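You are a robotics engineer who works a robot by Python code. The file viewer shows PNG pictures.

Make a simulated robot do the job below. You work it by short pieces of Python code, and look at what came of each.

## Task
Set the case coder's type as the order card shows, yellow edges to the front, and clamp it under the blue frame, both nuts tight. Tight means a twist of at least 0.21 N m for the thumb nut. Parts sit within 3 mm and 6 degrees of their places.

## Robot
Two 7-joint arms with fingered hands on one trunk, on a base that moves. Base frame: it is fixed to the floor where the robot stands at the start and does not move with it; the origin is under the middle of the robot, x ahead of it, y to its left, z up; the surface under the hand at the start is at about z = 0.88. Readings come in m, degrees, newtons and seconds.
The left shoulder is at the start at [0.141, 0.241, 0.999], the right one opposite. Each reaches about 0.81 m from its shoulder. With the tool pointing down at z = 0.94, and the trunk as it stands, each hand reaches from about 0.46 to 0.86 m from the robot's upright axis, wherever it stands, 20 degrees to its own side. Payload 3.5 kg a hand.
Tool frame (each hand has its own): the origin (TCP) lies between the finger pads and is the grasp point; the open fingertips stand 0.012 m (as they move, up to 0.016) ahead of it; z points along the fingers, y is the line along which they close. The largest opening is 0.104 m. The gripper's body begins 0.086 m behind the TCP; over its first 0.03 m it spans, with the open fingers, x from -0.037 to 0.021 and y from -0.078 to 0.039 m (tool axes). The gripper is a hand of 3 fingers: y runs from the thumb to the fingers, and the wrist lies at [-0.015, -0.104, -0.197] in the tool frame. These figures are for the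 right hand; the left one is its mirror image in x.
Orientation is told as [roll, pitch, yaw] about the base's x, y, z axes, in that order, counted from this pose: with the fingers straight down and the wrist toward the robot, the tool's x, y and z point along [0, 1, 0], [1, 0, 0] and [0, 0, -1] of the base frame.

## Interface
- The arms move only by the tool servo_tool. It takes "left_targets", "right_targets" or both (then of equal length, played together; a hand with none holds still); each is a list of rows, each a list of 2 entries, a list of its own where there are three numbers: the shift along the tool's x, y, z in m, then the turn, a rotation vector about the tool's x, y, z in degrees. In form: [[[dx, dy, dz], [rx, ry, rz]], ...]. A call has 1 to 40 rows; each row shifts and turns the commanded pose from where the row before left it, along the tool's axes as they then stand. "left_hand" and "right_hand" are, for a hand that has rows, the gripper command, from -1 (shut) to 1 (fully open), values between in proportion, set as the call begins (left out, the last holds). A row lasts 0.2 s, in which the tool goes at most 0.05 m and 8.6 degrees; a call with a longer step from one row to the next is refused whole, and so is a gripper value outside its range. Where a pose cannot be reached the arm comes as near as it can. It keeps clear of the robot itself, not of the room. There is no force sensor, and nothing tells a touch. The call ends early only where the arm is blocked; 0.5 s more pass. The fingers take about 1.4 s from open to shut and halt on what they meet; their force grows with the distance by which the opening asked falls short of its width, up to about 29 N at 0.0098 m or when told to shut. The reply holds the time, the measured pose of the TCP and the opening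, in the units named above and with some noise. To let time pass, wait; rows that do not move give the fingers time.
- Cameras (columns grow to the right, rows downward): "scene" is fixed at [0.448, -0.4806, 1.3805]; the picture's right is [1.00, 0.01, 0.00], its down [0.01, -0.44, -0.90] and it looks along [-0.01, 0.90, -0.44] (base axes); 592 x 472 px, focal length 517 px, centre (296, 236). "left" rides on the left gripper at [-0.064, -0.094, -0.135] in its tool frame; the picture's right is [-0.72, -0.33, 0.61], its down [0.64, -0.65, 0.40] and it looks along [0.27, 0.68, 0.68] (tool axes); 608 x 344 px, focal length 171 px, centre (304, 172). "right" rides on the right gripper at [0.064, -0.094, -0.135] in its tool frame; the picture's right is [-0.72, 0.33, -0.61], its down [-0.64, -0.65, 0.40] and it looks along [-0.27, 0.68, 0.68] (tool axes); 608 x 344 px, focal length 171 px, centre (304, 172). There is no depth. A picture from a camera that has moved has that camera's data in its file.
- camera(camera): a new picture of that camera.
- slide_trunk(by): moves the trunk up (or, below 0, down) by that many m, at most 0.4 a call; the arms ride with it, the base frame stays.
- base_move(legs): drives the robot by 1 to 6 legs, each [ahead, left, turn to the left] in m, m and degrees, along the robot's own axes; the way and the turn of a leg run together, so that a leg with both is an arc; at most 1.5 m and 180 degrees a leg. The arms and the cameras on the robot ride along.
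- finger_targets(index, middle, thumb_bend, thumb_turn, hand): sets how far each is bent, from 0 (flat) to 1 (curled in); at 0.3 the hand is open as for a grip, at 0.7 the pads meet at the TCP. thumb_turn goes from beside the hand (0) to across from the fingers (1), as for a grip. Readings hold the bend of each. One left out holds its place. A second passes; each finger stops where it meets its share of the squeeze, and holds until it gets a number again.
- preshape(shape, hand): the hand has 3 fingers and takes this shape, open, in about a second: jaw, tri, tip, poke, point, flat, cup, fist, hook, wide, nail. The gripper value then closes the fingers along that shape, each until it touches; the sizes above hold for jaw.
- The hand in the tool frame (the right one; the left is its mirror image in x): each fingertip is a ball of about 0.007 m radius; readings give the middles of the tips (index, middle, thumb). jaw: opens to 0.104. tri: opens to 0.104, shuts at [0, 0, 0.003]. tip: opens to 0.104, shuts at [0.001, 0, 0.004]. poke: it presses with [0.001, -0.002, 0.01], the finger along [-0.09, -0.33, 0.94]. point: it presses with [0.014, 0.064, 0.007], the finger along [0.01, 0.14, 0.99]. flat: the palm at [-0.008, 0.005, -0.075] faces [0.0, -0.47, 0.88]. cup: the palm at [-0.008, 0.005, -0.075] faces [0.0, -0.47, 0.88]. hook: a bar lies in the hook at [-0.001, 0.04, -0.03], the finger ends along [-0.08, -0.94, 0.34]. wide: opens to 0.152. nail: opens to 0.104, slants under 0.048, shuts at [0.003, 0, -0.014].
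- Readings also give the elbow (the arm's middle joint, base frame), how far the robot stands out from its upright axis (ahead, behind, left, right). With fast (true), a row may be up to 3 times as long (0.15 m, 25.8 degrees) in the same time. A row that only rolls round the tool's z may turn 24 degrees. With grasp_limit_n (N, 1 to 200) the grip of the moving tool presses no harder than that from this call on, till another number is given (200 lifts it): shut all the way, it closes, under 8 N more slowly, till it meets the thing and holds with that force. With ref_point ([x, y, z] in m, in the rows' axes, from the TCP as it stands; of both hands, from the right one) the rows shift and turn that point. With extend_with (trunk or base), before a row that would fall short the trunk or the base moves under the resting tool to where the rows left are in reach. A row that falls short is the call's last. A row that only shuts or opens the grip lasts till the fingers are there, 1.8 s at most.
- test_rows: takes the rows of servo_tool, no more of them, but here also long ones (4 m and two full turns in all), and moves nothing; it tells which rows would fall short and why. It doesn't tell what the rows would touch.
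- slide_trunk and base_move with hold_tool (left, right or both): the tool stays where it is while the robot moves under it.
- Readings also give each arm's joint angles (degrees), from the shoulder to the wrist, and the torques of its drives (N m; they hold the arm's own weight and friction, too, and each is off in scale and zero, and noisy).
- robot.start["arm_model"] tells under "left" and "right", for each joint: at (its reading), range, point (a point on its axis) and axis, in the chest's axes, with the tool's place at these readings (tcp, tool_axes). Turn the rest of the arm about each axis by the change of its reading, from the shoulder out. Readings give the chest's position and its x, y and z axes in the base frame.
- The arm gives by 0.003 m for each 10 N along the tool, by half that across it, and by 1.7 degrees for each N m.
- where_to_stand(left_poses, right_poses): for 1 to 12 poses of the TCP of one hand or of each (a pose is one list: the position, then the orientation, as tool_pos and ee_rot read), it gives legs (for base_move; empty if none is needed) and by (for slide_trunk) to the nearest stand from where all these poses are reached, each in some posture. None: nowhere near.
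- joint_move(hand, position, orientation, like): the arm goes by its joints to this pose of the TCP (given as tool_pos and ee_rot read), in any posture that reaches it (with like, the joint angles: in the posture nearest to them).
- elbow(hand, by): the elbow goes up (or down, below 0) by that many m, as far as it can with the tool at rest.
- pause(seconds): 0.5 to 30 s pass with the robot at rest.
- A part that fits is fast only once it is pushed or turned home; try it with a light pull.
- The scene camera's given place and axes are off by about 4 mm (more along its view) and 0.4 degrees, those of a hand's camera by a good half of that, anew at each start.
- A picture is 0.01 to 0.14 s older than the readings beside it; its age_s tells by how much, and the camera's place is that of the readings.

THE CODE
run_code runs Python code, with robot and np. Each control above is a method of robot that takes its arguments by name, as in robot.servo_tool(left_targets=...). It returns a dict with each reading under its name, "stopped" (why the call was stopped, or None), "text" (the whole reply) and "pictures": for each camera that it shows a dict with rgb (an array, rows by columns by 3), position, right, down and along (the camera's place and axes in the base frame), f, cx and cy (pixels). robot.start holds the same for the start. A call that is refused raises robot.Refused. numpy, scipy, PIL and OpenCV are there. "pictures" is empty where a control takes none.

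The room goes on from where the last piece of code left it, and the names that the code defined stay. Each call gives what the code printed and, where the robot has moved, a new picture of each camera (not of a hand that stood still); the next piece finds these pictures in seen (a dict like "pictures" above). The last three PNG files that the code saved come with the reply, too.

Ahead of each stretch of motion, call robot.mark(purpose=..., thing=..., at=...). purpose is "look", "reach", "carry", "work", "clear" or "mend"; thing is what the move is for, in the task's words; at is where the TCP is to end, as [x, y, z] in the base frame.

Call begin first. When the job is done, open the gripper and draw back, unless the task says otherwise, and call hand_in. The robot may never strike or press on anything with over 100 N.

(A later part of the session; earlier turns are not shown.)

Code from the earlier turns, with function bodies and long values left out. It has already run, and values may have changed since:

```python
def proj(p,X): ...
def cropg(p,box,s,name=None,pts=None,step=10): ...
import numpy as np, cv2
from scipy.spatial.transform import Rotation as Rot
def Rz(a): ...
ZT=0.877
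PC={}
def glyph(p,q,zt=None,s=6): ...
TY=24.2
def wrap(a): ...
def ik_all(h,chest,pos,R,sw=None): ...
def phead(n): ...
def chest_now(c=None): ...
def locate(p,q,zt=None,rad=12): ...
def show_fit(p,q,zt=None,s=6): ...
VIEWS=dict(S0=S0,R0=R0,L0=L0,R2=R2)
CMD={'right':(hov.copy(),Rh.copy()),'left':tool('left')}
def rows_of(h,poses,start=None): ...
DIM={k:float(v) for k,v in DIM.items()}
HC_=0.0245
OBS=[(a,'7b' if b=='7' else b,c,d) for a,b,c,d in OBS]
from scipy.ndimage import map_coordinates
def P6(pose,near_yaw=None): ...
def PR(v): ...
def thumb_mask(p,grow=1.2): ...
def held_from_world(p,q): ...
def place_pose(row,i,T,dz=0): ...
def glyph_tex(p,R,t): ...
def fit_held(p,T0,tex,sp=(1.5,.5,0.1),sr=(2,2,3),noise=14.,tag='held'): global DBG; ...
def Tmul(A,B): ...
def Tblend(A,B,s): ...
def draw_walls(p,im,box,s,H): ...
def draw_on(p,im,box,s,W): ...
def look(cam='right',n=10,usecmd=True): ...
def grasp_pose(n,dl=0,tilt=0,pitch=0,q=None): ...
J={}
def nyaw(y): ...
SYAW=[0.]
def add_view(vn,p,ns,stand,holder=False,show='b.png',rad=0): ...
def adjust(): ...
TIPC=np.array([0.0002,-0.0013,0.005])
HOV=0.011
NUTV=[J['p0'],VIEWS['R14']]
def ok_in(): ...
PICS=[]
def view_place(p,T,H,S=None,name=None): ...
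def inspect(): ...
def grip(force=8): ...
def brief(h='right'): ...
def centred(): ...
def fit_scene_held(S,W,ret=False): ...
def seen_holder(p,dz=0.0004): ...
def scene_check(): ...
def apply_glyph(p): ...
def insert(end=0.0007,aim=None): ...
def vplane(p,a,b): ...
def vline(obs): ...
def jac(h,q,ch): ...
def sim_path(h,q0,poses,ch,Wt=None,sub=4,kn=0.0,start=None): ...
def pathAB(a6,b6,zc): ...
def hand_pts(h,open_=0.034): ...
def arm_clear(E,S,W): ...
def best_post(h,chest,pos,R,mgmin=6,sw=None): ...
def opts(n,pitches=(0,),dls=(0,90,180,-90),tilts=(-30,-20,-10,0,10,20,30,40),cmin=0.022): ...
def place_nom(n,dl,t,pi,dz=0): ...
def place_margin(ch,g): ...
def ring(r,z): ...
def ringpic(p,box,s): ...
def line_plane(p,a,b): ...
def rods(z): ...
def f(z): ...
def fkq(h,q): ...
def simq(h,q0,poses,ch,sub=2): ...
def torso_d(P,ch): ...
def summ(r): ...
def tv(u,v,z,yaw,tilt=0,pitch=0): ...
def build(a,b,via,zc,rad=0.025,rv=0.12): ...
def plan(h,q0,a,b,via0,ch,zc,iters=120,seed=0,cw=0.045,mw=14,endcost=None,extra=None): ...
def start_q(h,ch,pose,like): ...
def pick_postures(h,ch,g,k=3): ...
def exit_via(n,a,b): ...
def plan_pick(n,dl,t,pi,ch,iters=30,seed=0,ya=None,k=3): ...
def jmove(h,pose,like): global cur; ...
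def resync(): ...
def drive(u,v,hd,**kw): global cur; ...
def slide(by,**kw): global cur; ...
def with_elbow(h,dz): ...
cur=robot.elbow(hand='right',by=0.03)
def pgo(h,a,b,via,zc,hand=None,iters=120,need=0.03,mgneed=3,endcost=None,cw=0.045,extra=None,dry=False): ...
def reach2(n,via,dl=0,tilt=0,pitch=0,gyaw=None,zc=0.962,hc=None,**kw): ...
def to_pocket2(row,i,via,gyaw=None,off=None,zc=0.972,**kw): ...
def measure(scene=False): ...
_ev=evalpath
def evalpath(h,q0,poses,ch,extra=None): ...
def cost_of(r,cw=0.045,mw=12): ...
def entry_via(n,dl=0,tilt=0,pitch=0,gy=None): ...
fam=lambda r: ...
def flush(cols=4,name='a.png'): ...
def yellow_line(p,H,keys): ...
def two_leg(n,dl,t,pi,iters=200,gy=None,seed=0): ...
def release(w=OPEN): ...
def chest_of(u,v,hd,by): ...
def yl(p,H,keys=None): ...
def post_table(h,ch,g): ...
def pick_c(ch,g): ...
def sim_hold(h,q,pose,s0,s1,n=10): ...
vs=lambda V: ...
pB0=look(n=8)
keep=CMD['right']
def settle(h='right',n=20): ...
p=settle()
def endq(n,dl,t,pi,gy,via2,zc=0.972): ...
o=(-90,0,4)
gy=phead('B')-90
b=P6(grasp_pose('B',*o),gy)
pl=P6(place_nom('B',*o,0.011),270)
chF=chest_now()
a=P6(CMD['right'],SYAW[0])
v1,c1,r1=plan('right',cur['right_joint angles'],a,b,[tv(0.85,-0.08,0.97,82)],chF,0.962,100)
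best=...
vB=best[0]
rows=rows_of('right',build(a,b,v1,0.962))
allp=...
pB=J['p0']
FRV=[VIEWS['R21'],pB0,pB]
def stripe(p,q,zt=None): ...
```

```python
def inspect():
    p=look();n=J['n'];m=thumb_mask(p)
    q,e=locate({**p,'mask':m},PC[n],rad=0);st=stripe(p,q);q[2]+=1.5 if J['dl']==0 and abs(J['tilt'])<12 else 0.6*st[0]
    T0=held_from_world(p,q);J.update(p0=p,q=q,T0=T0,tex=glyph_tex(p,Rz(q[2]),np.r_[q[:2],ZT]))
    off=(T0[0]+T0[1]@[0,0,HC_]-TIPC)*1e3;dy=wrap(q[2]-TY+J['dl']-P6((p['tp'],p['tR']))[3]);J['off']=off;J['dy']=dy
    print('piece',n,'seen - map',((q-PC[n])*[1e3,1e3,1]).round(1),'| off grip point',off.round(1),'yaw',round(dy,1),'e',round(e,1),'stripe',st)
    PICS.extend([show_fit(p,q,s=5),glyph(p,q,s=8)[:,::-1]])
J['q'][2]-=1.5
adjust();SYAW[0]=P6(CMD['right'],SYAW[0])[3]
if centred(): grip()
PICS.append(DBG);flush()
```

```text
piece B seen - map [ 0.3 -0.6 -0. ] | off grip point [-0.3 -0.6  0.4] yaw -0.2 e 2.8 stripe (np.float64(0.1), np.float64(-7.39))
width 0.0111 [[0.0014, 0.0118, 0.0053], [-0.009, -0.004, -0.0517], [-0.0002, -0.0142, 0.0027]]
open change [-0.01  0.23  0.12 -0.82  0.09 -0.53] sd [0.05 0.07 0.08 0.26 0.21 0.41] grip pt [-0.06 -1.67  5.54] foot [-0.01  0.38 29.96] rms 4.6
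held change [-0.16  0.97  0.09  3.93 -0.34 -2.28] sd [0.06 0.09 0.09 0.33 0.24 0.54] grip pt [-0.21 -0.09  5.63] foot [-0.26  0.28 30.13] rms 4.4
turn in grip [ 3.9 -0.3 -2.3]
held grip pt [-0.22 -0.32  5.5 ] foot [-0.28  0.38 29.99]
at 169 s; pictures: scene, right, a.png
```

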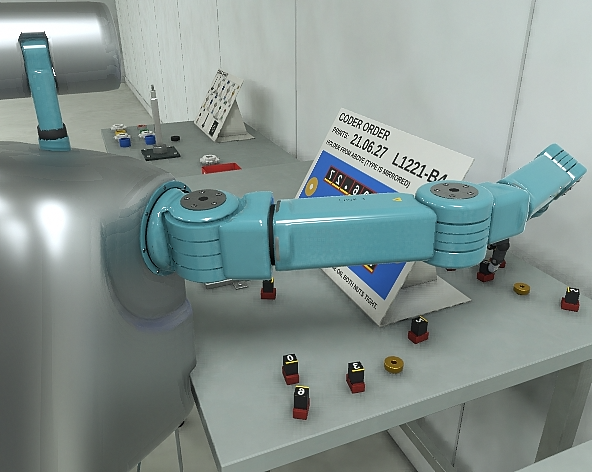

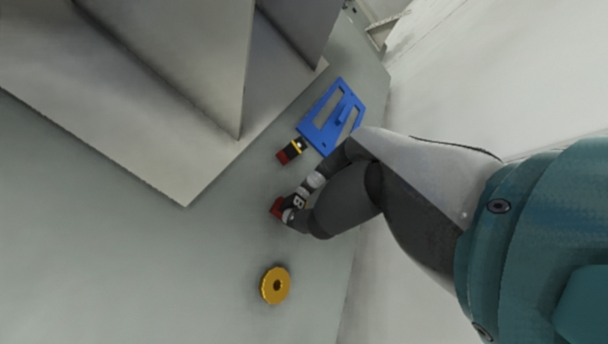

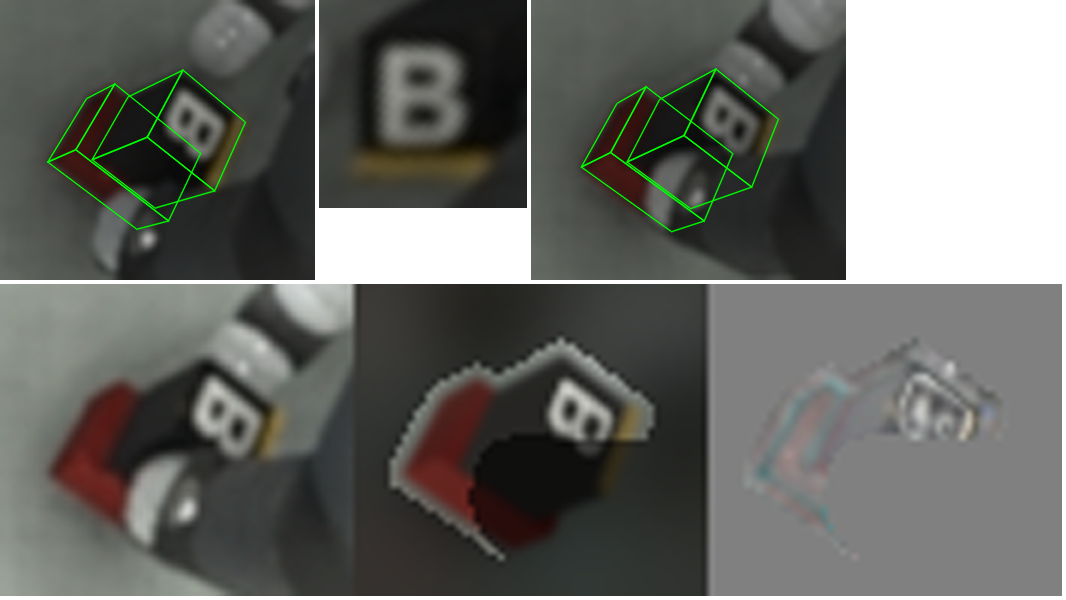

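```python
FRV.append(J['p0']);NUTV.append(J['p0'])
T0=J['T0'];c=np.array([0,0,HC_]);gp_=J['T'][0]+J['T'][1]@c;rv=np.radians(J['turn'])
Rf=Rot.from_rotvec(rv*[0.9,0.6,0.6]).as_matrix()@T0[1];foot=gp_-Rf@c;print('foot',foot*1e3,'T0',T0[0]*1e3)
J['Ttrue']=(foot,Rf);J['T']=(foot,Rot.from_rotvec(rv*[0.35,0.6,0.6]).as_matrix()@T0[1])
g=place_pose('f',1,J['T'],HOV);print(P6(g,270))
a=P6(CMD['right'],SYAW[0]);best=None
for sd in range(4):
    v2,c2,r2=plan('right',cur['right_joint angles'],a,P6(g,270),vB,chF,0.972,400,seed=sd,endcost=lambda r:3*max(0,8-(115+r['q'][5])));print(round(c2),summ(r2),vs(v2))
    if best is None or c2<best[1]: best=(v2,c2,r2)
vB2=best[0]
pth=build(a,P6(g,270),vB2,0.972);print(robot.test_rows(right_targets=rows_of('right',pth+[place_pose('f',1,J['T'],-0.002)]))['text'])
print(post_table('right',chF,g))
```

```text
foot [-0.2869 -0.1248 29.9959] T0 [-0.0559 -0.1991 29.8679]
[  0.2288   0.5179   0.9344 267.8489   0.139    2.6143]
70 arm 31 hand 50 self 91 margin 5(j5) err 0.0 rows 33 dq 15 q [125, -13, -118, 62, 137, -107, -160] [[0.77, -0.15, 0.97, 115.96, -9.35, 7.21], [0.6, -0.12, 0.97, 136.58, -33.99, -22.37], [0.4, 0.1, 0.93, 201.15, -46.3, -9.64]]
69 arm 31 hand 51 self 97 margin 6(j5) err 0.0 rows 33 dq 15 q [125, -14, -119, 62, 138, -106, -160] [[0.84, -0.2, 0.87, 107.54, -7.94, 2.99], [0.53, -0.09, 0.97, 150.45, -28.64, -20.96], [0.4, 0.11, 0.94, 211.07, -53.4, -5.84]]
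69 arm 31 hand 45 self 104 margin 6(j6) err 0.0 rows 33 dq 14 q [126, -14, -119, 62, 139, -106, -160] [[0.79, -0.16, 0.94, 115.07, -8.78, 6.28], [0.63, -0.13, 1.03, 127.67, -30.05, -11.05], [0.41, 0.09, 0.96, 212.21, -51.87, -6.14]]
70 arm 31 hand 45 self 109 margin 6(j6) err 0.0 rows 34 dq 14 q [125, -14, -118, 62, 138, -106, -160] [[0.81, -0.23, 0.91, 104.32, -7.35, 2.49], [0.58, -0.1, 0.98, 142.27, -34.27, -19.83], [0.43, 0.11, 0.94, 202.31, -48.29, -6.92]]
every row is in reach
right fingertips at the last pose, as now bent (base frame): [[0.234, 0.507, 0.914], [0.219, 0.516, 0.972], [0.223, 0.531, 0.917]]
(np.float64(8.831073345961457), np.float64(0.2151191221497471), array([ 125.436 ,  -13.7373, -118.5703,   61.5146,  138.3176, -106.1689, -160.057 ]))
at 169 s; pictures: scene
```

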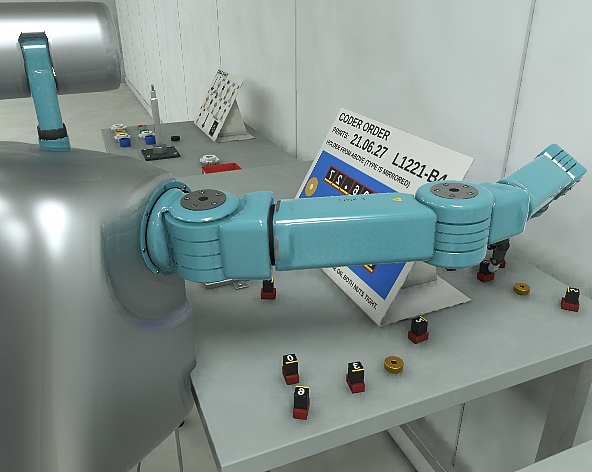

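```python
_ev0=_ev
def evalpath(h,q0,poses,ch,extra=None):
    r=_ev(h,q0,poses,ch,extra);Rm=Rot.from_matrix([R for p,R in poses]);r['rot']=np.degrees((Rm[:-1].inv()*Rm[1:]).magnitude().sum()-(Rm[0].inv()*Rm[-1]).magnitude()) if len(poses)>1 else 0
    r['lean']=np.degrees(np.arccos(min(-R[2,2] for p,R in poses)));return r
for lim in (15,25,35):
    best=None
    for sd in range(2):
        v2,c2,r2=plan('right',cur['right_joint angles'],a,P6(g,270),[tv(0.81,-0.15,0.975,105,-5,3),tv(0.58,-0.10,0.98,140,-15,-10),tv(0.44,0.1,0.975,210,-15,-3)],chF,0.972,400,seed=sd,endcost=lambda r:2*max(0,r['lean']-lim))
        if best is None or c2<best[1]: best=(v2,c2,r2)
    v2,c2,r2=best;pth=build(a,P6(g,270),v2,0.972);lo=place_pose('f',1,J['T'],-0.002)
    t=robot.test_rows(right_targets=rows_of('right',pth+[lo,(lo[0]+T2B3 if False else lo[0]+[0.003,0.003,0],lo[1]),PR(P6(lo,270)+[0,0,0,2,0,-1.5])]))['text']
    print(lim,round(c2),round(r2['lean']),summ(r2),vs(v2),t.split('\n')[0]);globals()['vB_%d'%lim]=v2
```

```text
15 76 14 arm 31 hand 50 self 112 margin 1(j6) err 0.0 rows 33 dq 13 q [119, -11, -109, 62, 129, -111, -155] [[0.85, -0.17, 1.05, 96.6, -2.72, 9.48], [0.55, -0.12, 0.97, 134.59, -11.54, -6.65], [0.42, 0.23, 0.91, 227.84, -15.34, 0.12]] every row is in reach
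25 73 25 arm 31 hand 48 self 117 margin 3(j6) err 0.0 rows 34 dq 11 q [122, -12, -113, 62, 133, -109, -157] [[0.82, -0.15, 1.06, 92.26, -4.44, 5.31], [0.59, -0.13, 1.02, 119.19, -10.72, -20.33], [0.45, 0.12, 0.91, 192.36, -26.51, -9.36]] every row is in reach
35 70 35 arm 31 hand 49 self 119 margin 5(j6) err 0.0 rows 34 dq 12 q [124, -13, -117, 62, 137, -107, -159] [[0.77, -0.2, 1.01, 92.45, 1.45, 3.18], [0.46, -0.01, 0.95, 157.67, -23.26, -17.03], [0.45, 0.1, 0.93, 209.76, -39.69, -5.8]] every row is in reach
at 169 s; pictures: scene
```

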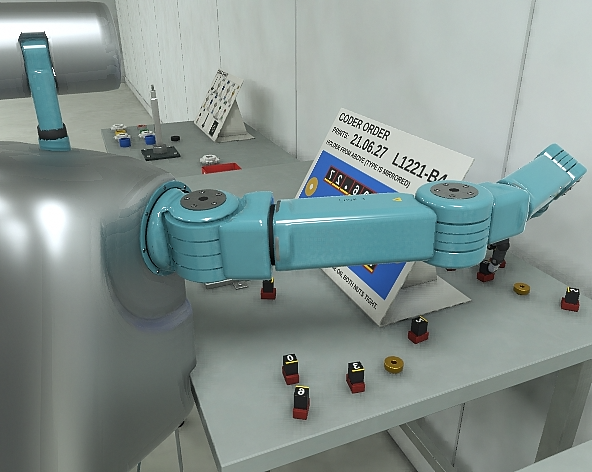

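```python
to_pocket2('f',1,vB_25,gyaw=270,off=[0,0,0.0015],iters=0,need=0.028,mgneed=2)
PICS.append(cropg(J['p'],(170,90,400,300),3,step=50));flush()
```

```text
plan: arm 31 hand 48 self 118 margin 3(j6) err 0.0 rows 34 dq 11 q [122, -12, -113, 61, 133, -109, -157] [[0.82, -0.15, 1.06, 92.26, -4.44, 5.31], [0.59, -0.13, 1.02, 119.19, -10.72, -20.33], [0.45, 0.12, 0.91, 192.36, -26.51, -9.36]]
t 176.4 stop None right [0.42  0.379 0.935] err mm [-1.3 -0.6 -1.3] deg [ 0.1 -0.   0. ] w 0.0122 q [115, -10, -102, 62, 123, -115, -152] elbow [0.494 0.209 1.157]
glyph moved (tool mm) [ 0.06 -0.41  0.02] match 0.97
holder seen - map: mm [0.11 0.68 0.79] yaw -0.12
foot - pocket (back,left,up) mm [-0.59 -0.41 11.17] turn [ 0.  -0.   0.2]
at 176 s; pictures: scene, right, a.png
```

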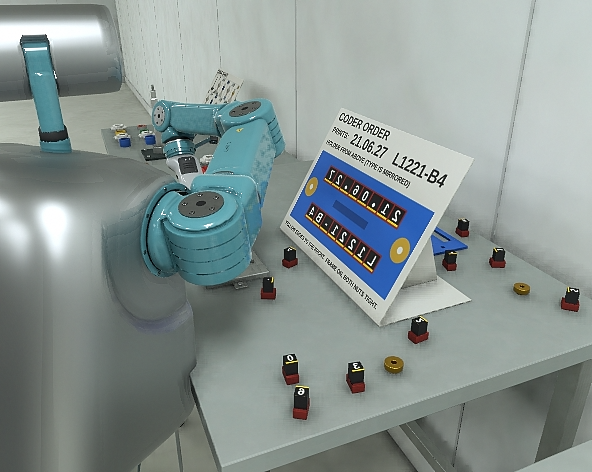

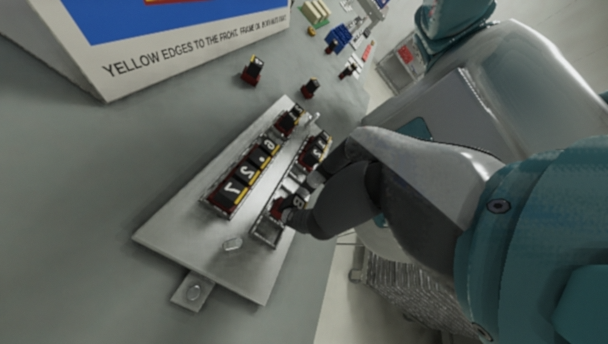

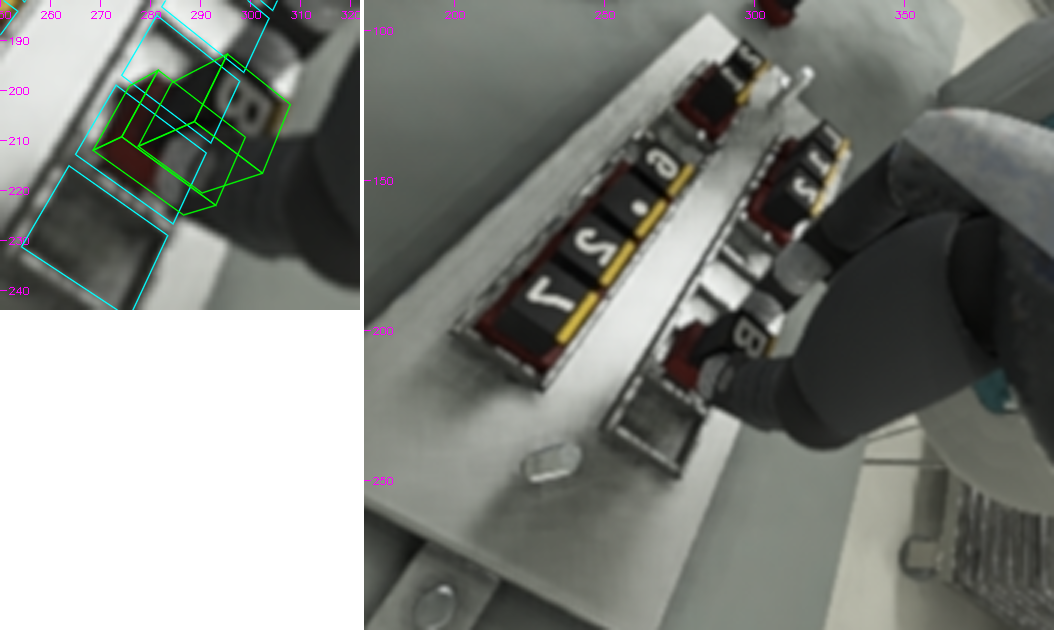

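```python
p,H,T=J['p'],J['H'],J['T'];HV=[p]
bx=(240,175,315,255);W=Tmul((p['tp'],p['tR']),T)
PICS.append(cropg(p,bx,8));PICS.append(draw_on(p,draw_walls(p,cropg(p,bx,8),bx,8,H),bx,8,W))
L=look('left',10);PICS.append(cropg(L,(430,40,608,160),5,step=20));flush()
```

```text
at 176 s; pictures: a.png
```

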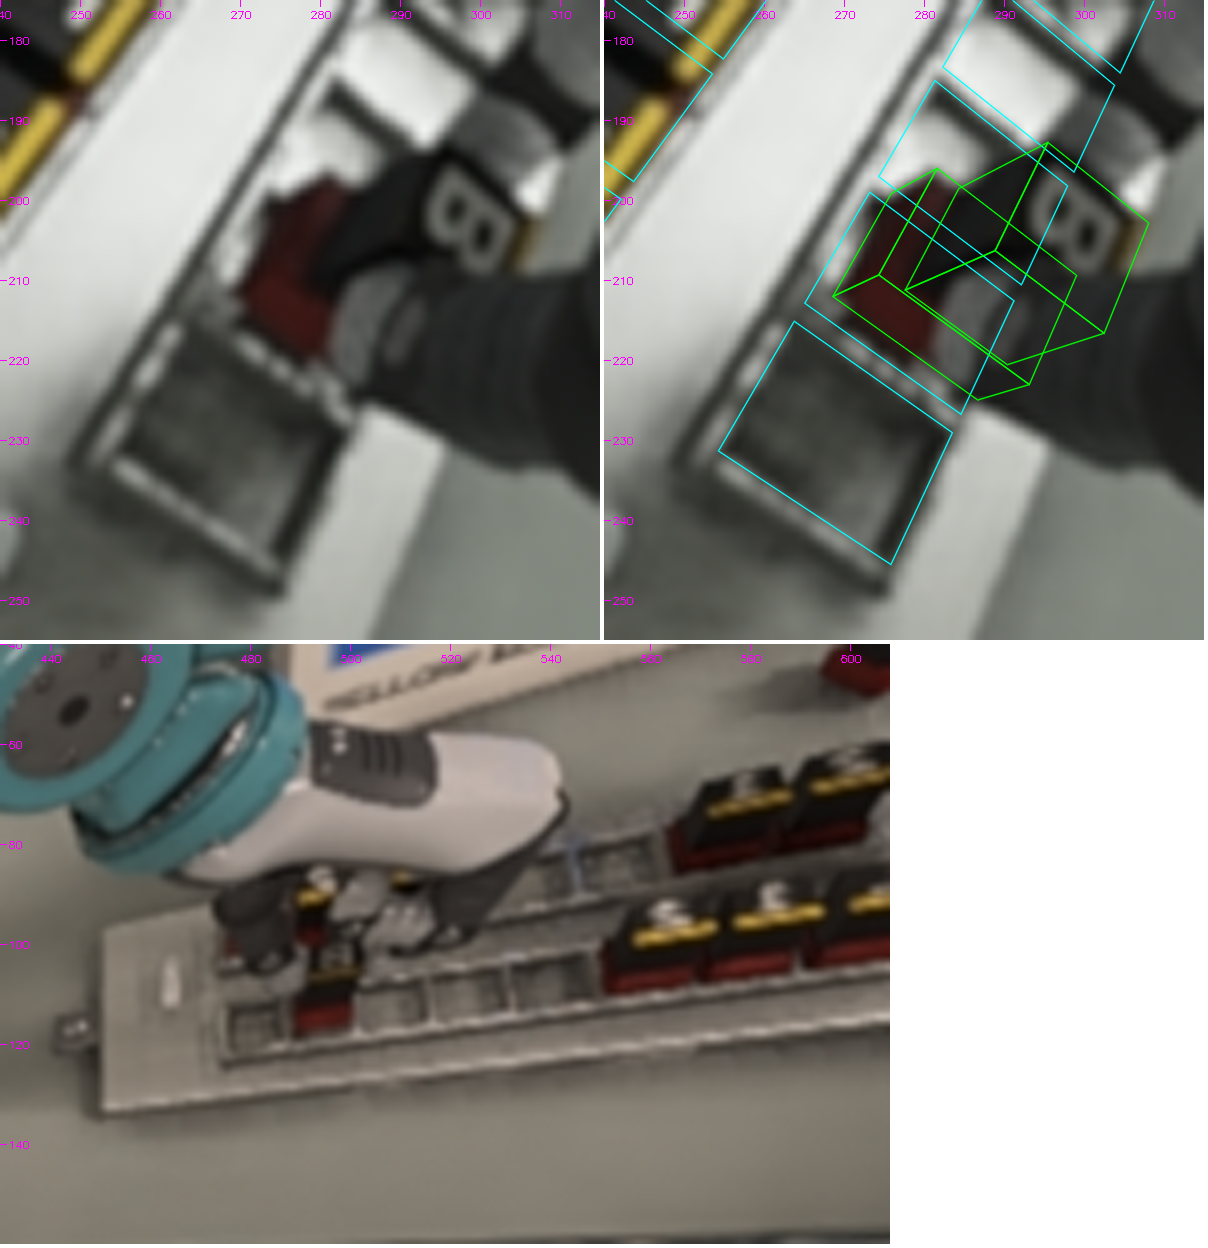

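```python
insert(0.0007,aim=[0,0,0])
L=look('left',10);PICS.append(cropg(L,(450,70,560,135),8,step=20))
if ok_in(): release(0.028)
L=look('left',10);PICS.append(cropg(L,(450,70,560,135),8,step=20));flush()
```

```text
t 177.8 stop None right [0.42  0.379 0.926] err mm [-1.3 -1.   1.1] deg [ 0.  -0.1  0.3] w 0.0123 q [113, -10, -100, 62, 120, -115, -151] elbow [0.496 0.208 1.147]
holder seen - map: mm [-0.4   0.91  1.05] yaw -0.28
foot - pocket (back,left,up) mm [ 0.44 -0.41  0.94] turn [-0.  -0.   0.2]
glyph shift since hover [ 0.97 -0.3  -0.2 ]
released: glyph shift [0.96 0.1  1.4 ] yellow edge {}
at 179 s; pictures: scene, right, a.png
```

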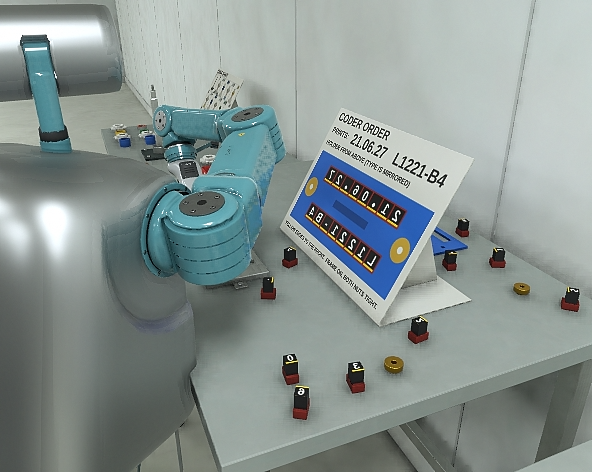

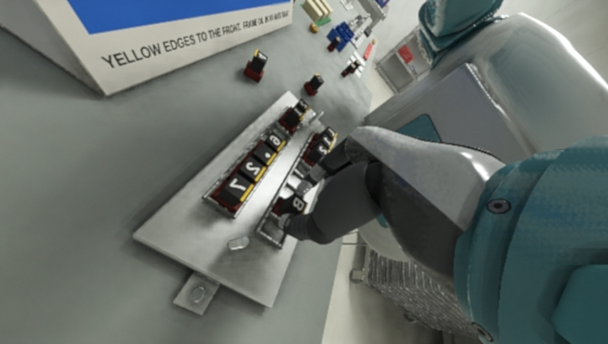

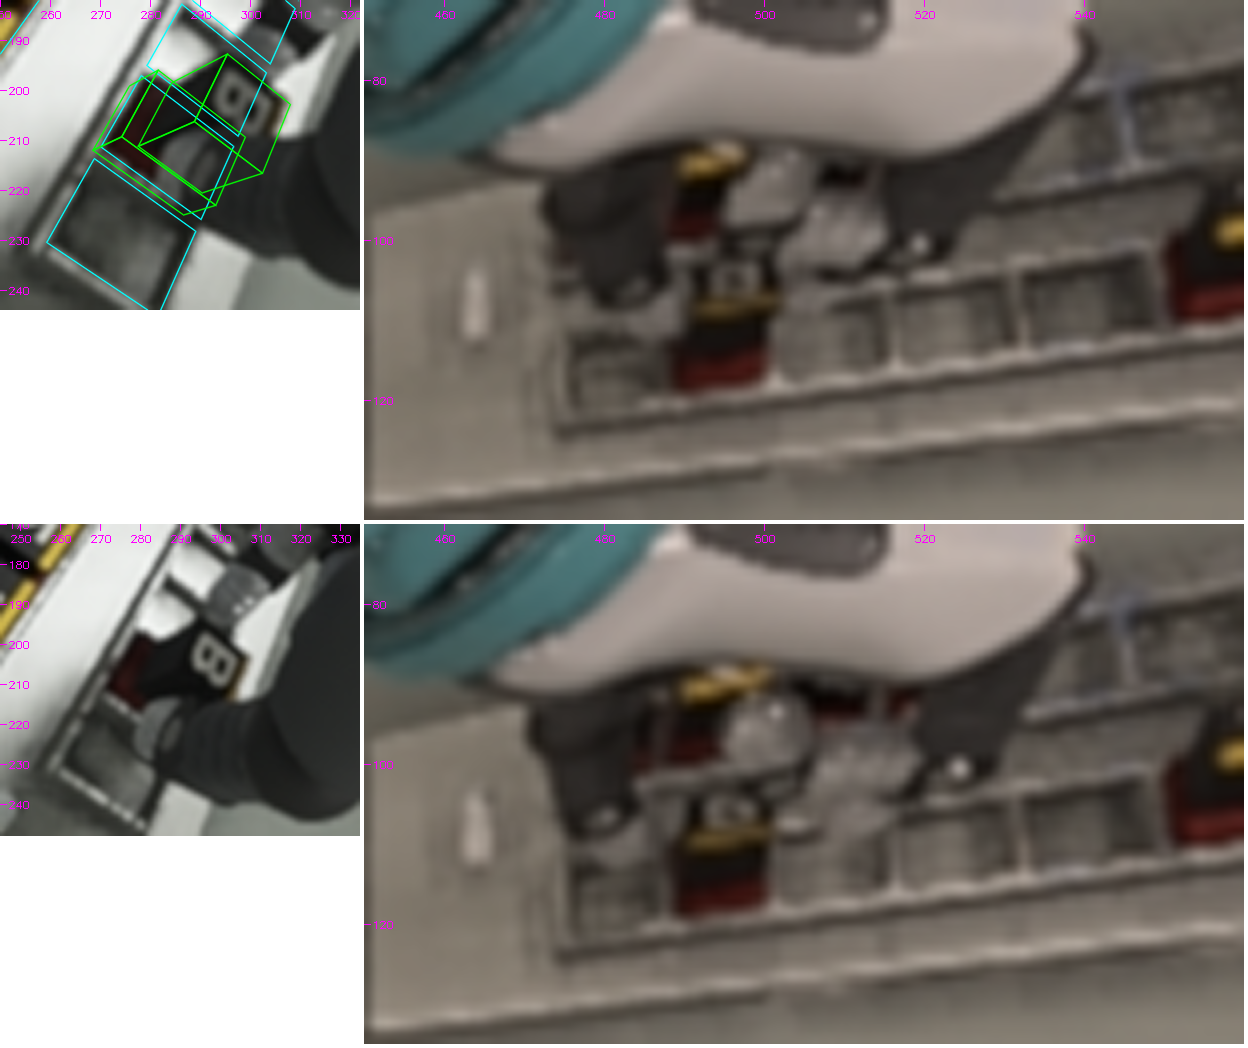

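```python
HV+= [J['prel']]
S=look('scene',10)
for n in ['1c','.b','x','5']:
    q_,e_=locate(S,PC[n],rad=0);print(n,((q_-PC[n])*[1e3,1e3,1]).round(1),round(e_,1));PICS.append(show_fit(S,q_,s=8))
flush()
print([(o[0],o[1]) for o in OBS if o[1] in('1c','.b')])
a=P6(CMD['right'],270);leanc=lambda lim:(lambda r:2*max(0,r['lean']-lim))
for o in [(90,0,-4),(90,-5,-6),(90,0,-6)]:
    b=P6(grasp_pose('1c',*o),63);pl=P6(place_nom('1c',o[0],o[1],o[2]/2,0.011),90);best=None
    print(o,'best-case',pick_c(chF,PR(b)))
    for sd in range(2):
        v1,c1,r1=plan('right',cur['right_joint angles'],a,b,[tv(0.45,0.12,0.975,192,-20,-8),tv(0.59,-0.12,1.0,125,-10,-10),tv(0.86,-0.1,0.98,75,0,-3)],chF,0.965,300,seed=sd,endcost=leanc(25))
        if best is None or c1<best[1]: best=(v1,c1,r1)
    v1,c1,r1=best;print('  ',round(c1),summ(r1),vs(v1));globals()['v1c_%d_%d'%(-o[1],-o[2])]=v1
    v2,c2,r2=plan('right',r1['q'],b,pl,[tv(0.84,-0.11,0.975,75),tv(0.60,-0.10,0.98,100),tv(0.50,0.15,0.98,105)],chF,0.972,250,endcost=leanc(25));print('  ',round(c2),summ(r2),vs(v2))
```

```text
1c [0.8 1.1 1.1] 10.4
.b [0.6 0.7 2.7] 12.4
x [-0.1 -0.3  2.2] 8.0
5 [-0.1 -0.1  0.8] 10.5
[('S0', '1c'), ('S0', '.b'), ('R21', '.b'), ('R22', '1c')]
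(90, 0, -4) best-case 31.30054699029715
   108 arm 27 hand 38 self 90 margin -2(j6) err 0.0 rows 32 dq 11 q [103, 69, -91, 48, 119, -60, -48] [[0.41, 0.11, 0.96, 201.33, -27.1, -1.1], [0.61, -0.15, 1.04, 134.94, -13.2, -15.77], [0.81, -0.13, 0.92, 102.8, 2.41, -7.82]]
   74 arm 26 hand 38 self 76 margin 12(j4) err 0.0 rows 28 dq 9 q [115, 34, -96, 132, 64, -62, 62] [[0.84, -0.14, 0.96, 75.94, -4.12, 16.07], [0.63, -0.14, 1.01, 89.05, 8.6, -6.76], [0.56, 0.21, 1.09, 87.34, 6.36, 8.64]]
(90, -5, -6) best-case 36.62366539080206
   91 arm 31 hand 44 self 89 margin -2(j6) err 0.0 rows 33 dq 12 q [97, 73, -82, 58, 111, -54, -44] [[0.41, 0.12, 0.96, 203.74, -25.27, 2.74], [0.59, -0.17, 0.99, 136.83, -21.47, -15.92], [0.91, -0.12, 1.02, 84.83, -4.48, -5.27]]
   63 arm 30 hand 44 self 62 margin 10(j4) err 0.0 rows 30 dq 13 q [108, 32, -90, 134, 59, -72, 61] [[0.92, -0.08, 0.99, 84.87, -6.27, 10.14], [0.64, -0.19, 1.01, 85.5, -7.45, 9.77], [0.46, 0.23, 1.13, 85.35, 14.66, -1.27]]
(90, 0, -6) best-case 37.113210074903385
   94 arm 33 hand 39 self 73 margin -2(j6) err 0.0 rows 33 dq 12 q [101, 70, -87, 50, 119, -58, -48] [[0.38, 0.18, 0.96, 203.93, -16.94, 7.24], [0.62, -0.13, 1.02, 129.29, -17.22, -14.84], [0.87, -0.12, 1.06, 88.8, -1.18, -8.21]]
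   65 arm 32 hand 39 self 75 margin 11(j4) err 0.0 rows 29 dq 12 q [118, 34, -100, 132, 63, -59, 64] [[0.84, -0.17, 0.93, 81.0, 1.78, 26.01], [0.63, -0.18, 0.99, 84.6, 0.76, 0.15], [0.5, 0.19, 1.07, 95.65, 16.69, 6.8]]
at 179 s; pictures: a.png
```

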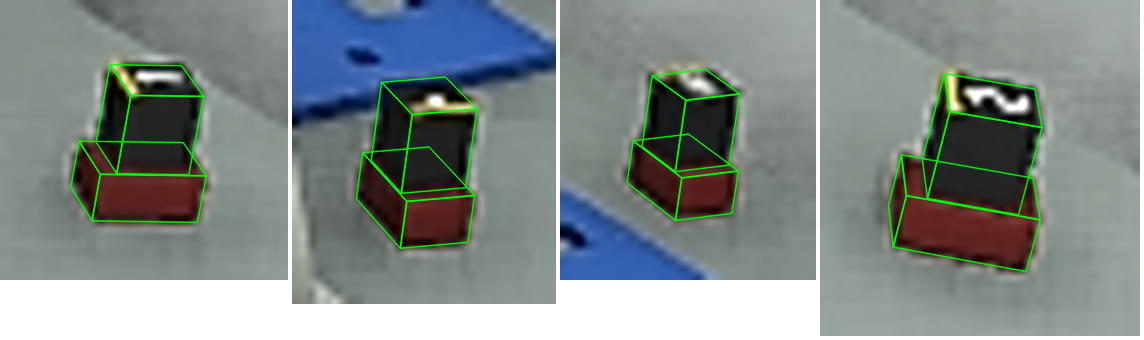

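```python
o=(90,-3,-5);g=grasp_pose('1c',*o)
Q,E,S_,W_,mg=ik_all('right',chF,*g,np.radians(np.arange(0,360,10.)));c=arm_clear(E,S_,W_)
for q,e,cc,m in zip(Q,E,c,mg):
    if m>0 and q[5]<0 and q[1]<95: print(q.round().astype(int),(e@Rz(TY)).round(3),round(cc*1e3))
b=P6(g,63);best=None
for sd in range(4):
    v1,c1,r1=plan('right',cur['right_joint angles'],a,b,v1c_0_6,chF,0.965,300,seed=sd,endcost=lambda r:leanc(25)(r)+2*min(0,r['mg']-12)*0)
    print(round(c1),summ(r1),vs(v1))
    if best is None or c1<best[1]: best=(v1,c1,r1)
v1=best[0];print(robot.test_rows(right_targets=rows_of('right',build(a,b,v1,0.965)))['text'])
```

```text
[ 134   65 -145   54  150  -46  -58] [ 0.622 -0.149  1.153] 24
[ 126   68 -129   54  137  -48  -52] [ 0.622 -0.157  1.136] 28
[ 115   71 -110   54  126  -52  -48] [ 0.622 -0.161  1.117] 32
[102  71 -88  54 115 -56 -45] [ 0.622 -0.163  1.099] 34
[ 89  70 -67  54 106 -61 -43] [ 0.622 -0.161  1.08 ] 35
[ 78  68 -48  54  96 -65 -42] [ 0.622 -0.156  1.062] 34
[ 71  65 -33  54  87 -70 -42] [ 0.622 -0.148  1.046] 32
[ 67  61 -20  54  79 -75 -43] [ 0.622 -0.137  1.03 ] 28
[ 65  56  -9  54  70 -79 -44] [ 0.623 -0.123  1.017] 22
[ 64  52   0  54  62 -84 -46] [ 0.623 -0.108  1.007] 13
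[ 65  48   9  54  53 -88 -49] [ 0.623 -0.091  0.999] 2
[ 66  43  17  54  44 -91 -52] [ 0.624 -0.073  0.995] -13
[ 68  39  25  54  35 -94 -55] [ 0.624 -0.054  0.993] -27
[ 71  35  32  54  26 -97 -60] [ 0.625 -0.036  0.995] -38
[ 74  32  39  54  17 -98 -64] [ 0.625 -0.018  1.   ] -43
[ 77  29  46  54   7 -99 -69] [ 0.626 -0.001  1.008] -42
[  81   26   54   54   -2 -100  -74] [0.626 0.014 1.019] -39
[ 85  23  61  54 -12 -99 -78] [0.627 0.027 1.033] -38
[ 90  22  68  54 -21 -98 -83] [0.627 0.038 1.048] -43
[ 94  20  76  54 -31 -96 -87] [0.627 0.045 1.065] -39
[ 99  19  83  54 -40 -93 -91] [0.627 0.05  1.083] -36
[103  19  91  54 -49 -89 -94] [0.627 0.051 1.102] -42
[108  19  98  54 -57 -86 -97] [0.627 0.049 1.12 ] -40
[ 112   20  105   54  -66  -82 -100] [0.627 0.044 1.138] -35
[ 117   22  113   54  -74  -77 -101] [0.627 0.036 1.155] -36
[ 121   24  120   54  -83  -72 -102] [0.627 0.025 1.17 ] -40
[ 125   26  127   54  -92  -68 -102] [0.626 0.012 1.183] -43
[ 129   29  135   54 -101  -63 -102] [ 0.626 -0.004  1.194] -41
[ 132   32  142   54 -110  -58 -100] [ 0.625 -0.021  1.201] -37
98 arm 30 hand 42 self 72 margin -2(j6) err 0.3 rows 33 dq 17 q [93, 71, -74, 54, 109, -59, -44] [[0.38, 0.18, 0.96, 207.92, -22.08, 12.84], [0.62, -0.13, 1.0, 129.97, -23.18, -16.24], [0.85, -0.13, 1.09, 97.92, 3.74, -6.98]]
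97 arm 30 hand 42 self 95 margin -2(j6) err 0.8 rows 33 dq 17 q [94, 71, -76, 54, 110, -59, -44] [[0.41, 0.15, 0.95, 205.13, -22.11, 5.09], [0.61, -0.13, 1.02, 135.07, -19.99, -13.23], [0.9, -0.12, 1.08, 91.6, -4.14, -6.28]]
97 arm 30 hand 42 self 105 margin -2(j6) err 0.3 rows 33 dq 16 q [91, 71, -72, 54, 108, -59, -44] [[0.42, 0.17, 0.95, 209.17, -25.14, 5.96], [0.62, -0.15, 1.03, 132.83, -19.04, -15.09], [0.88, -0.13, 1.07, 92.29, -1.29, -6.85]]
97 arm 30 hand 42 self 68 margin -2(j6) err 0.4 rows 33 dq 15 q [93, 71, -73, 54, 109, -59, -44] [[0.37, 0.18, 0.96, 219.42, -25.97, 6.76], [0.61, -0.16, 1.02, 136.82, -21.15, -16.89], [0.87, -0.12, 1.06, 99.51, -0.06, -9.78]]
every row is in reach
right fingertips at the last pose, as now bent (base frame): [[0.832, 0.449, 0.911], [0.837, 0.418, 0.962], [0.83, 0.405, 0.908]]
at 179 s; pictures: scene
```

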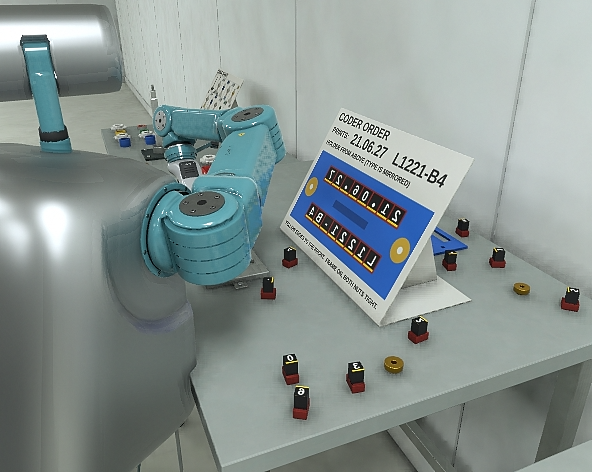

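```python
SYAW[0]=270
reach2('1c',v1,90,-3,-5,gyaw=63,zc=0.965,iters=0,need=0.028,mgneed=-3);PICS.append(cropg(J['p0'],(150,40,400,300),3,step=50));flush()
```

```text
plan: arm 30 hand 42 self 104 margin -2(j6) err 0.1 rows 33 dq 15 q [92, 71, -73, 55, 108, -59, -44] [[0.42, 0.17, 0.95, 209.17, -25.14, 5.96], [0.62, -0.15, 1.03, 132.83, -19.04, -15.09], [0.88, -0.13, 1.07, 92.29, -1.29, -6.85]]
t 186.4 stop None right [0.934 0.05  0.913] err mm [-0.5  2.9  1.1] deg [-0.4  0.   0.2] w 0.032 q [94, 71, -75, 54, 109, -59, -44] elbow [ 0.621 -0.158  1.085]
piece 1c seen - map [ 0.8 -0.4 -0.4] | off grip point [-1.  -1.2  0.2] yaw -0.5 e 2.8 stripe (np.float64(-0.0), np.float64(-7.53))
at 186 s; pictures: scene, right, a.png
```

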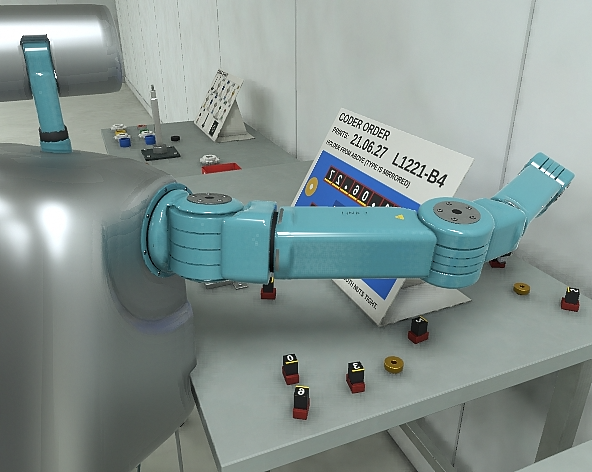

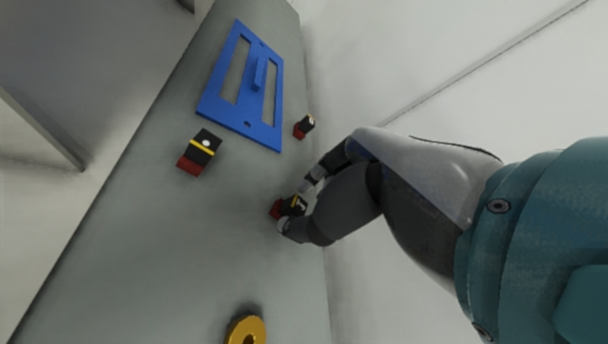

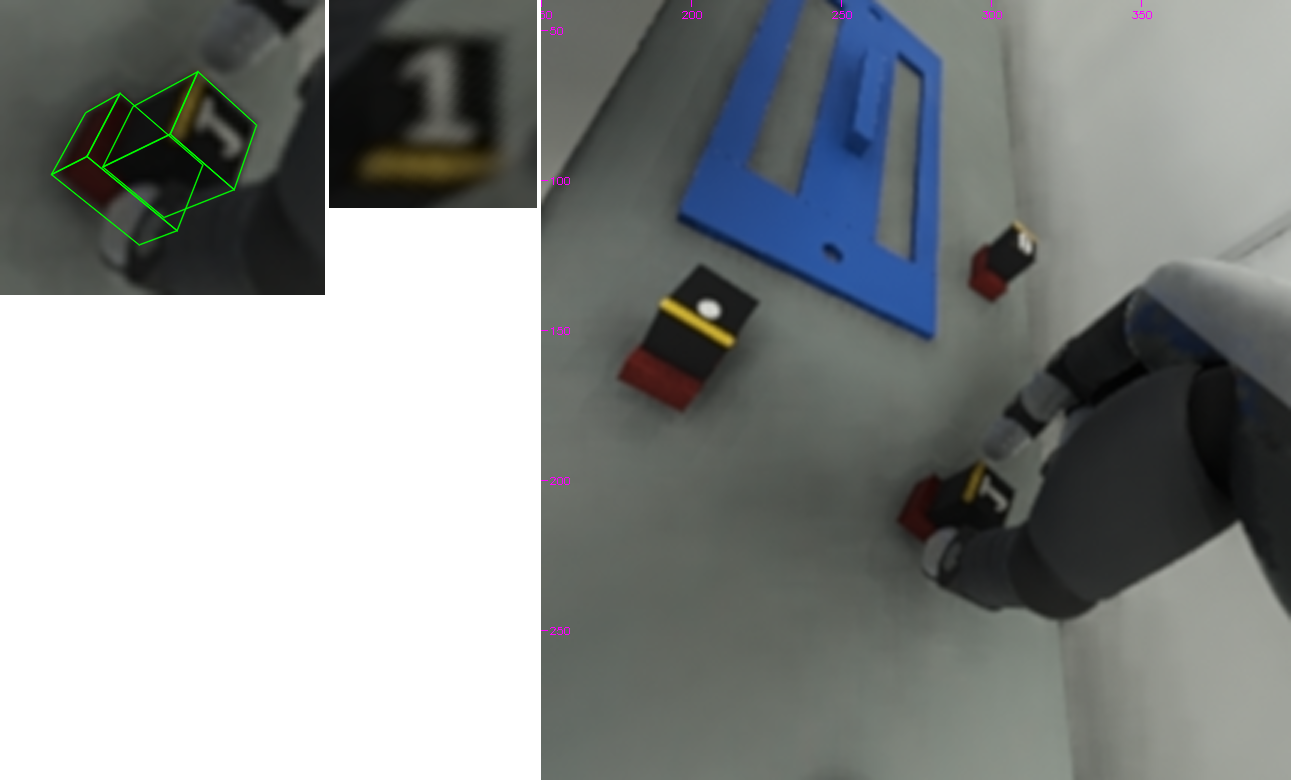

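```python
FRV.append(J['p0']);NUTV.append(J['p0'])
add_view('R30',J['p0'],['.b','x'],'F',show='b.png')
grip();PICS.append(DBG);flush()
```

```text
R30 .b [ 1.1 -1.   1.6] e 3.4
R30 x [ 0.4 -1.4 -0.7] e 3.8
width 0.0124 [[0.0004, 0.011, 0.0044], [-0.009, -0.0034, -0.0522], [0.0, -0.0156, 0.0034]]
open change [-0.11  0.13  0.1  -0.47 -0.48 -0.27] sd [0.06 0.08 0.09 0.33 0.25 0.38] grip pt [-0.95 -2.4   5.3 ] foot [ 0.1 -4.3 29.7] rms 3.2
held change [-0.03 -0.8   0.08 -1.69  0.72 -1.06] sd [0.07 0.09 0.1  0.34 0.26 0.5 ] grip pt [-0.98 -1.97  5.37] foot [ 0.35 -3.16 29.81] rms 4.3
turn in grip [-1.7  0.7 -1.1]
held grip pt [-0.87 -2.1   5.28] foot [ 0.56 -3.77 29.68]
at 188 s; pictures: scene, right, a.png
```

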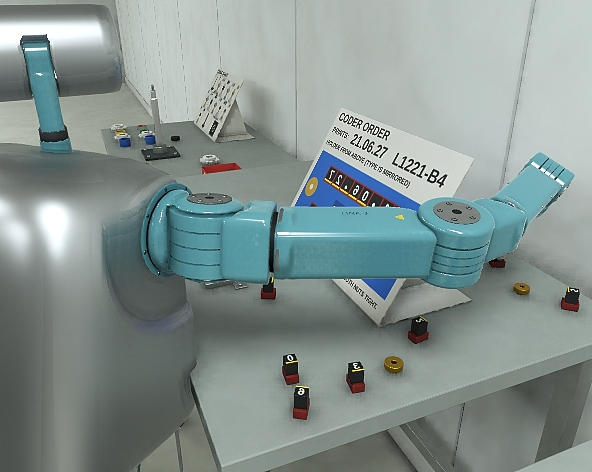

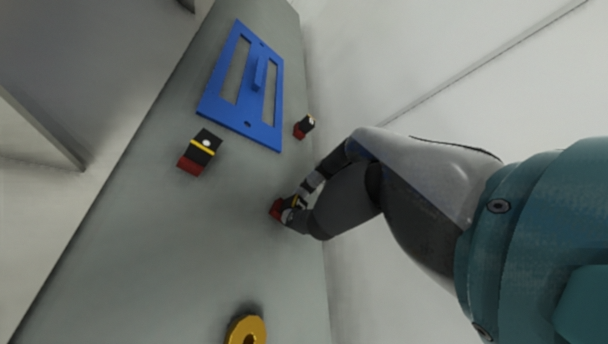

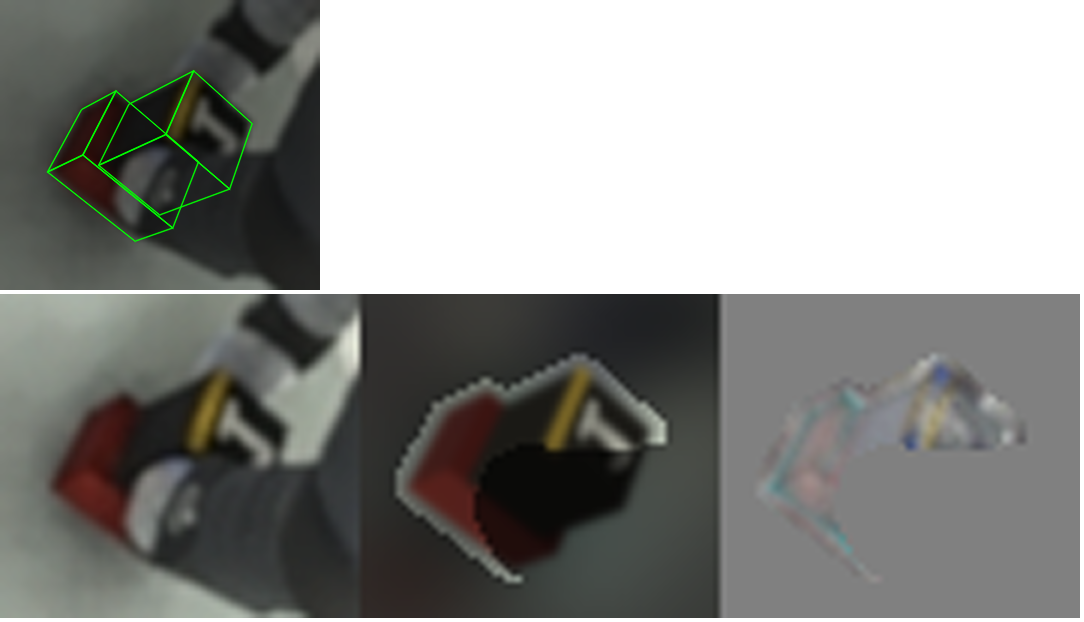

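```python
g=place_pose('f',3,J['T'],HOV);print(P6(g,90));a=P6(CMD['right'],63);b=P6(g,90);best=None
for sd in range(4):
    v2,c2,r2=plan('right',cur['right_joint angles'],a,b,[tv(0.85,-0.12,0.975,78,0,3),tv(0.62,-0.14,0.99,90),tv(0.52,0.18,1.0,95,5,3)],chF,0.972,300,seed=sd,endcost=leanc(18));print(round(c2),summ(r2),vs(v2))
    if best is None or c2<best[1]: best=(v2,c2,r2)
v2=best[0];pth=build(a,b,v2,0.972);lo=place_pose('f',3,J['T'],-0.002)
print(robot.test_rows(right_targets=rows_of('right',pth+[lo,(lo[0]+[-0.003,-0.003,0],lo[1])]))['text'])
```

```text
[ 0.2436  0.48    0.9343 88.8366 -3.36   -3.9191]
67 arm 28 hand 42 self 66 margin 10(j4) err 0.0 rows 28 dq 16 q [103, 33, -85, 134, 58, -74, 59] [[0.89, -0.14, 0.94, 79.0, 4.45, 11.67], [0.61, -0.13, 1.06, 84.6, -1.68, -2.5], [0.54, 0.21, 1.04, 86.79, 8.34, 5.24]]
70 arm 28 hand 42 self 66 margin 10(j4) err 0.0 rows 29 dq 14 q [103, 33, -85, 134, 58, -74, 59] [[0.82, -0.23, 0.91, 71.5, -2.98, 4.11], [0.57, -0.09, 0.98, 94.17, 2.53, -8.33], [0.56, 0.18, 1.04, 107.84, 9.13, 1.79]]
68 arm 28 hand 42 self 66 margin 10(j4) err 0.0 rows 28 dq 14 q [103, 33, -85, 134, 58, -74, 59] [[0.88, -0.09, 0.96, 81.64, -4.05, 1.0], [0.7, -0.17, 1.12, 88.14, -9.72, 0.63], [0.51, 0.28, 1.06, 107.41, 2.11, -0.59]]
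73 arm 29 hand 42 self 66 margin 10(j4) err 0.0 rows 32 dq 13 q [106, 33, -87, 134, 58, -72, 60] [[0.83, -0.21, 0.98, 68.17, 8.0, 1.37], [0.61, -0.27, 0.95, 95.57, 5.15, -14.95], [0.56, 0.19, 0.95, 99.04, 13.7, 5.25]]
every row is in reach
right fingertips at the last pose, as now bent (base frame): [[0.234, 0.487, 0.917], [0.247, 0.473, 0.972], [0.246, 0.462, 0.916]]
at 188 s; pictures: scene
```

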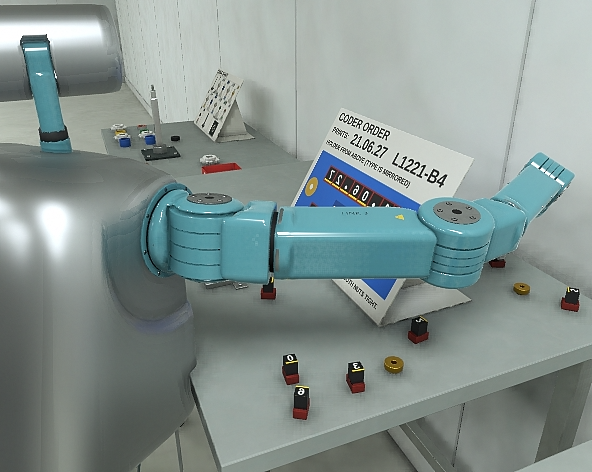

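```python
to_pocket2('f',3,v2,gyaw=90,off=[0,0.0005,0.0012],iters=0,need=0.026,mgneed=2)
p,H,T=J['p'],J['H'],J['T'];bx=(240,175,315,255);W=Tmul((p['tp'],p['tR']),T)
PICS.pop();PICS.append(cropg(p,bx,8));PICS.append(draw_on(p,draw_walls(p,cropg(p,bx,8),bx,8,H),bx,8,W))
L=look('left',10);PICS.append(cropg(L,(470,70,590,135),8,step=20));flush()
```

```text
plan: arm 28 hand 42 self 66 margin 10(j4) err 0.0 rows 28 dq 15 q [104, 32, -85, 134, 58, -74, 59] [[0.89, -0.14, 0.94, 79.0, 4.45, 11.67], [0.61, -0.13, 1.06, 84.6, -1.68, -2.5], [0.54, 0.21, 1.04, 86.79, 8.34, 5.24]]
t 194.1 stop None right [0.418 0.338 0.933] err mm [-1.2 -0.8 -2.9] deg [-0.1 -0.2  0. ] w 0.0104 q [106, 32, -87, 134, 58, -73, 60] elbow [0.634 0.038 1.114]
glyph moved (tool mm) [-0.95  0.11  0.06] match 0.98
holder seen - map: mm [0.45 1.07 1.45] yaw 0.01
foot - pocket (back,left,up) mm [ 0.07 -0.44  9.75] turn [-0. -0.  0.]
at 194 s; pictures: scene, right, a.png
```

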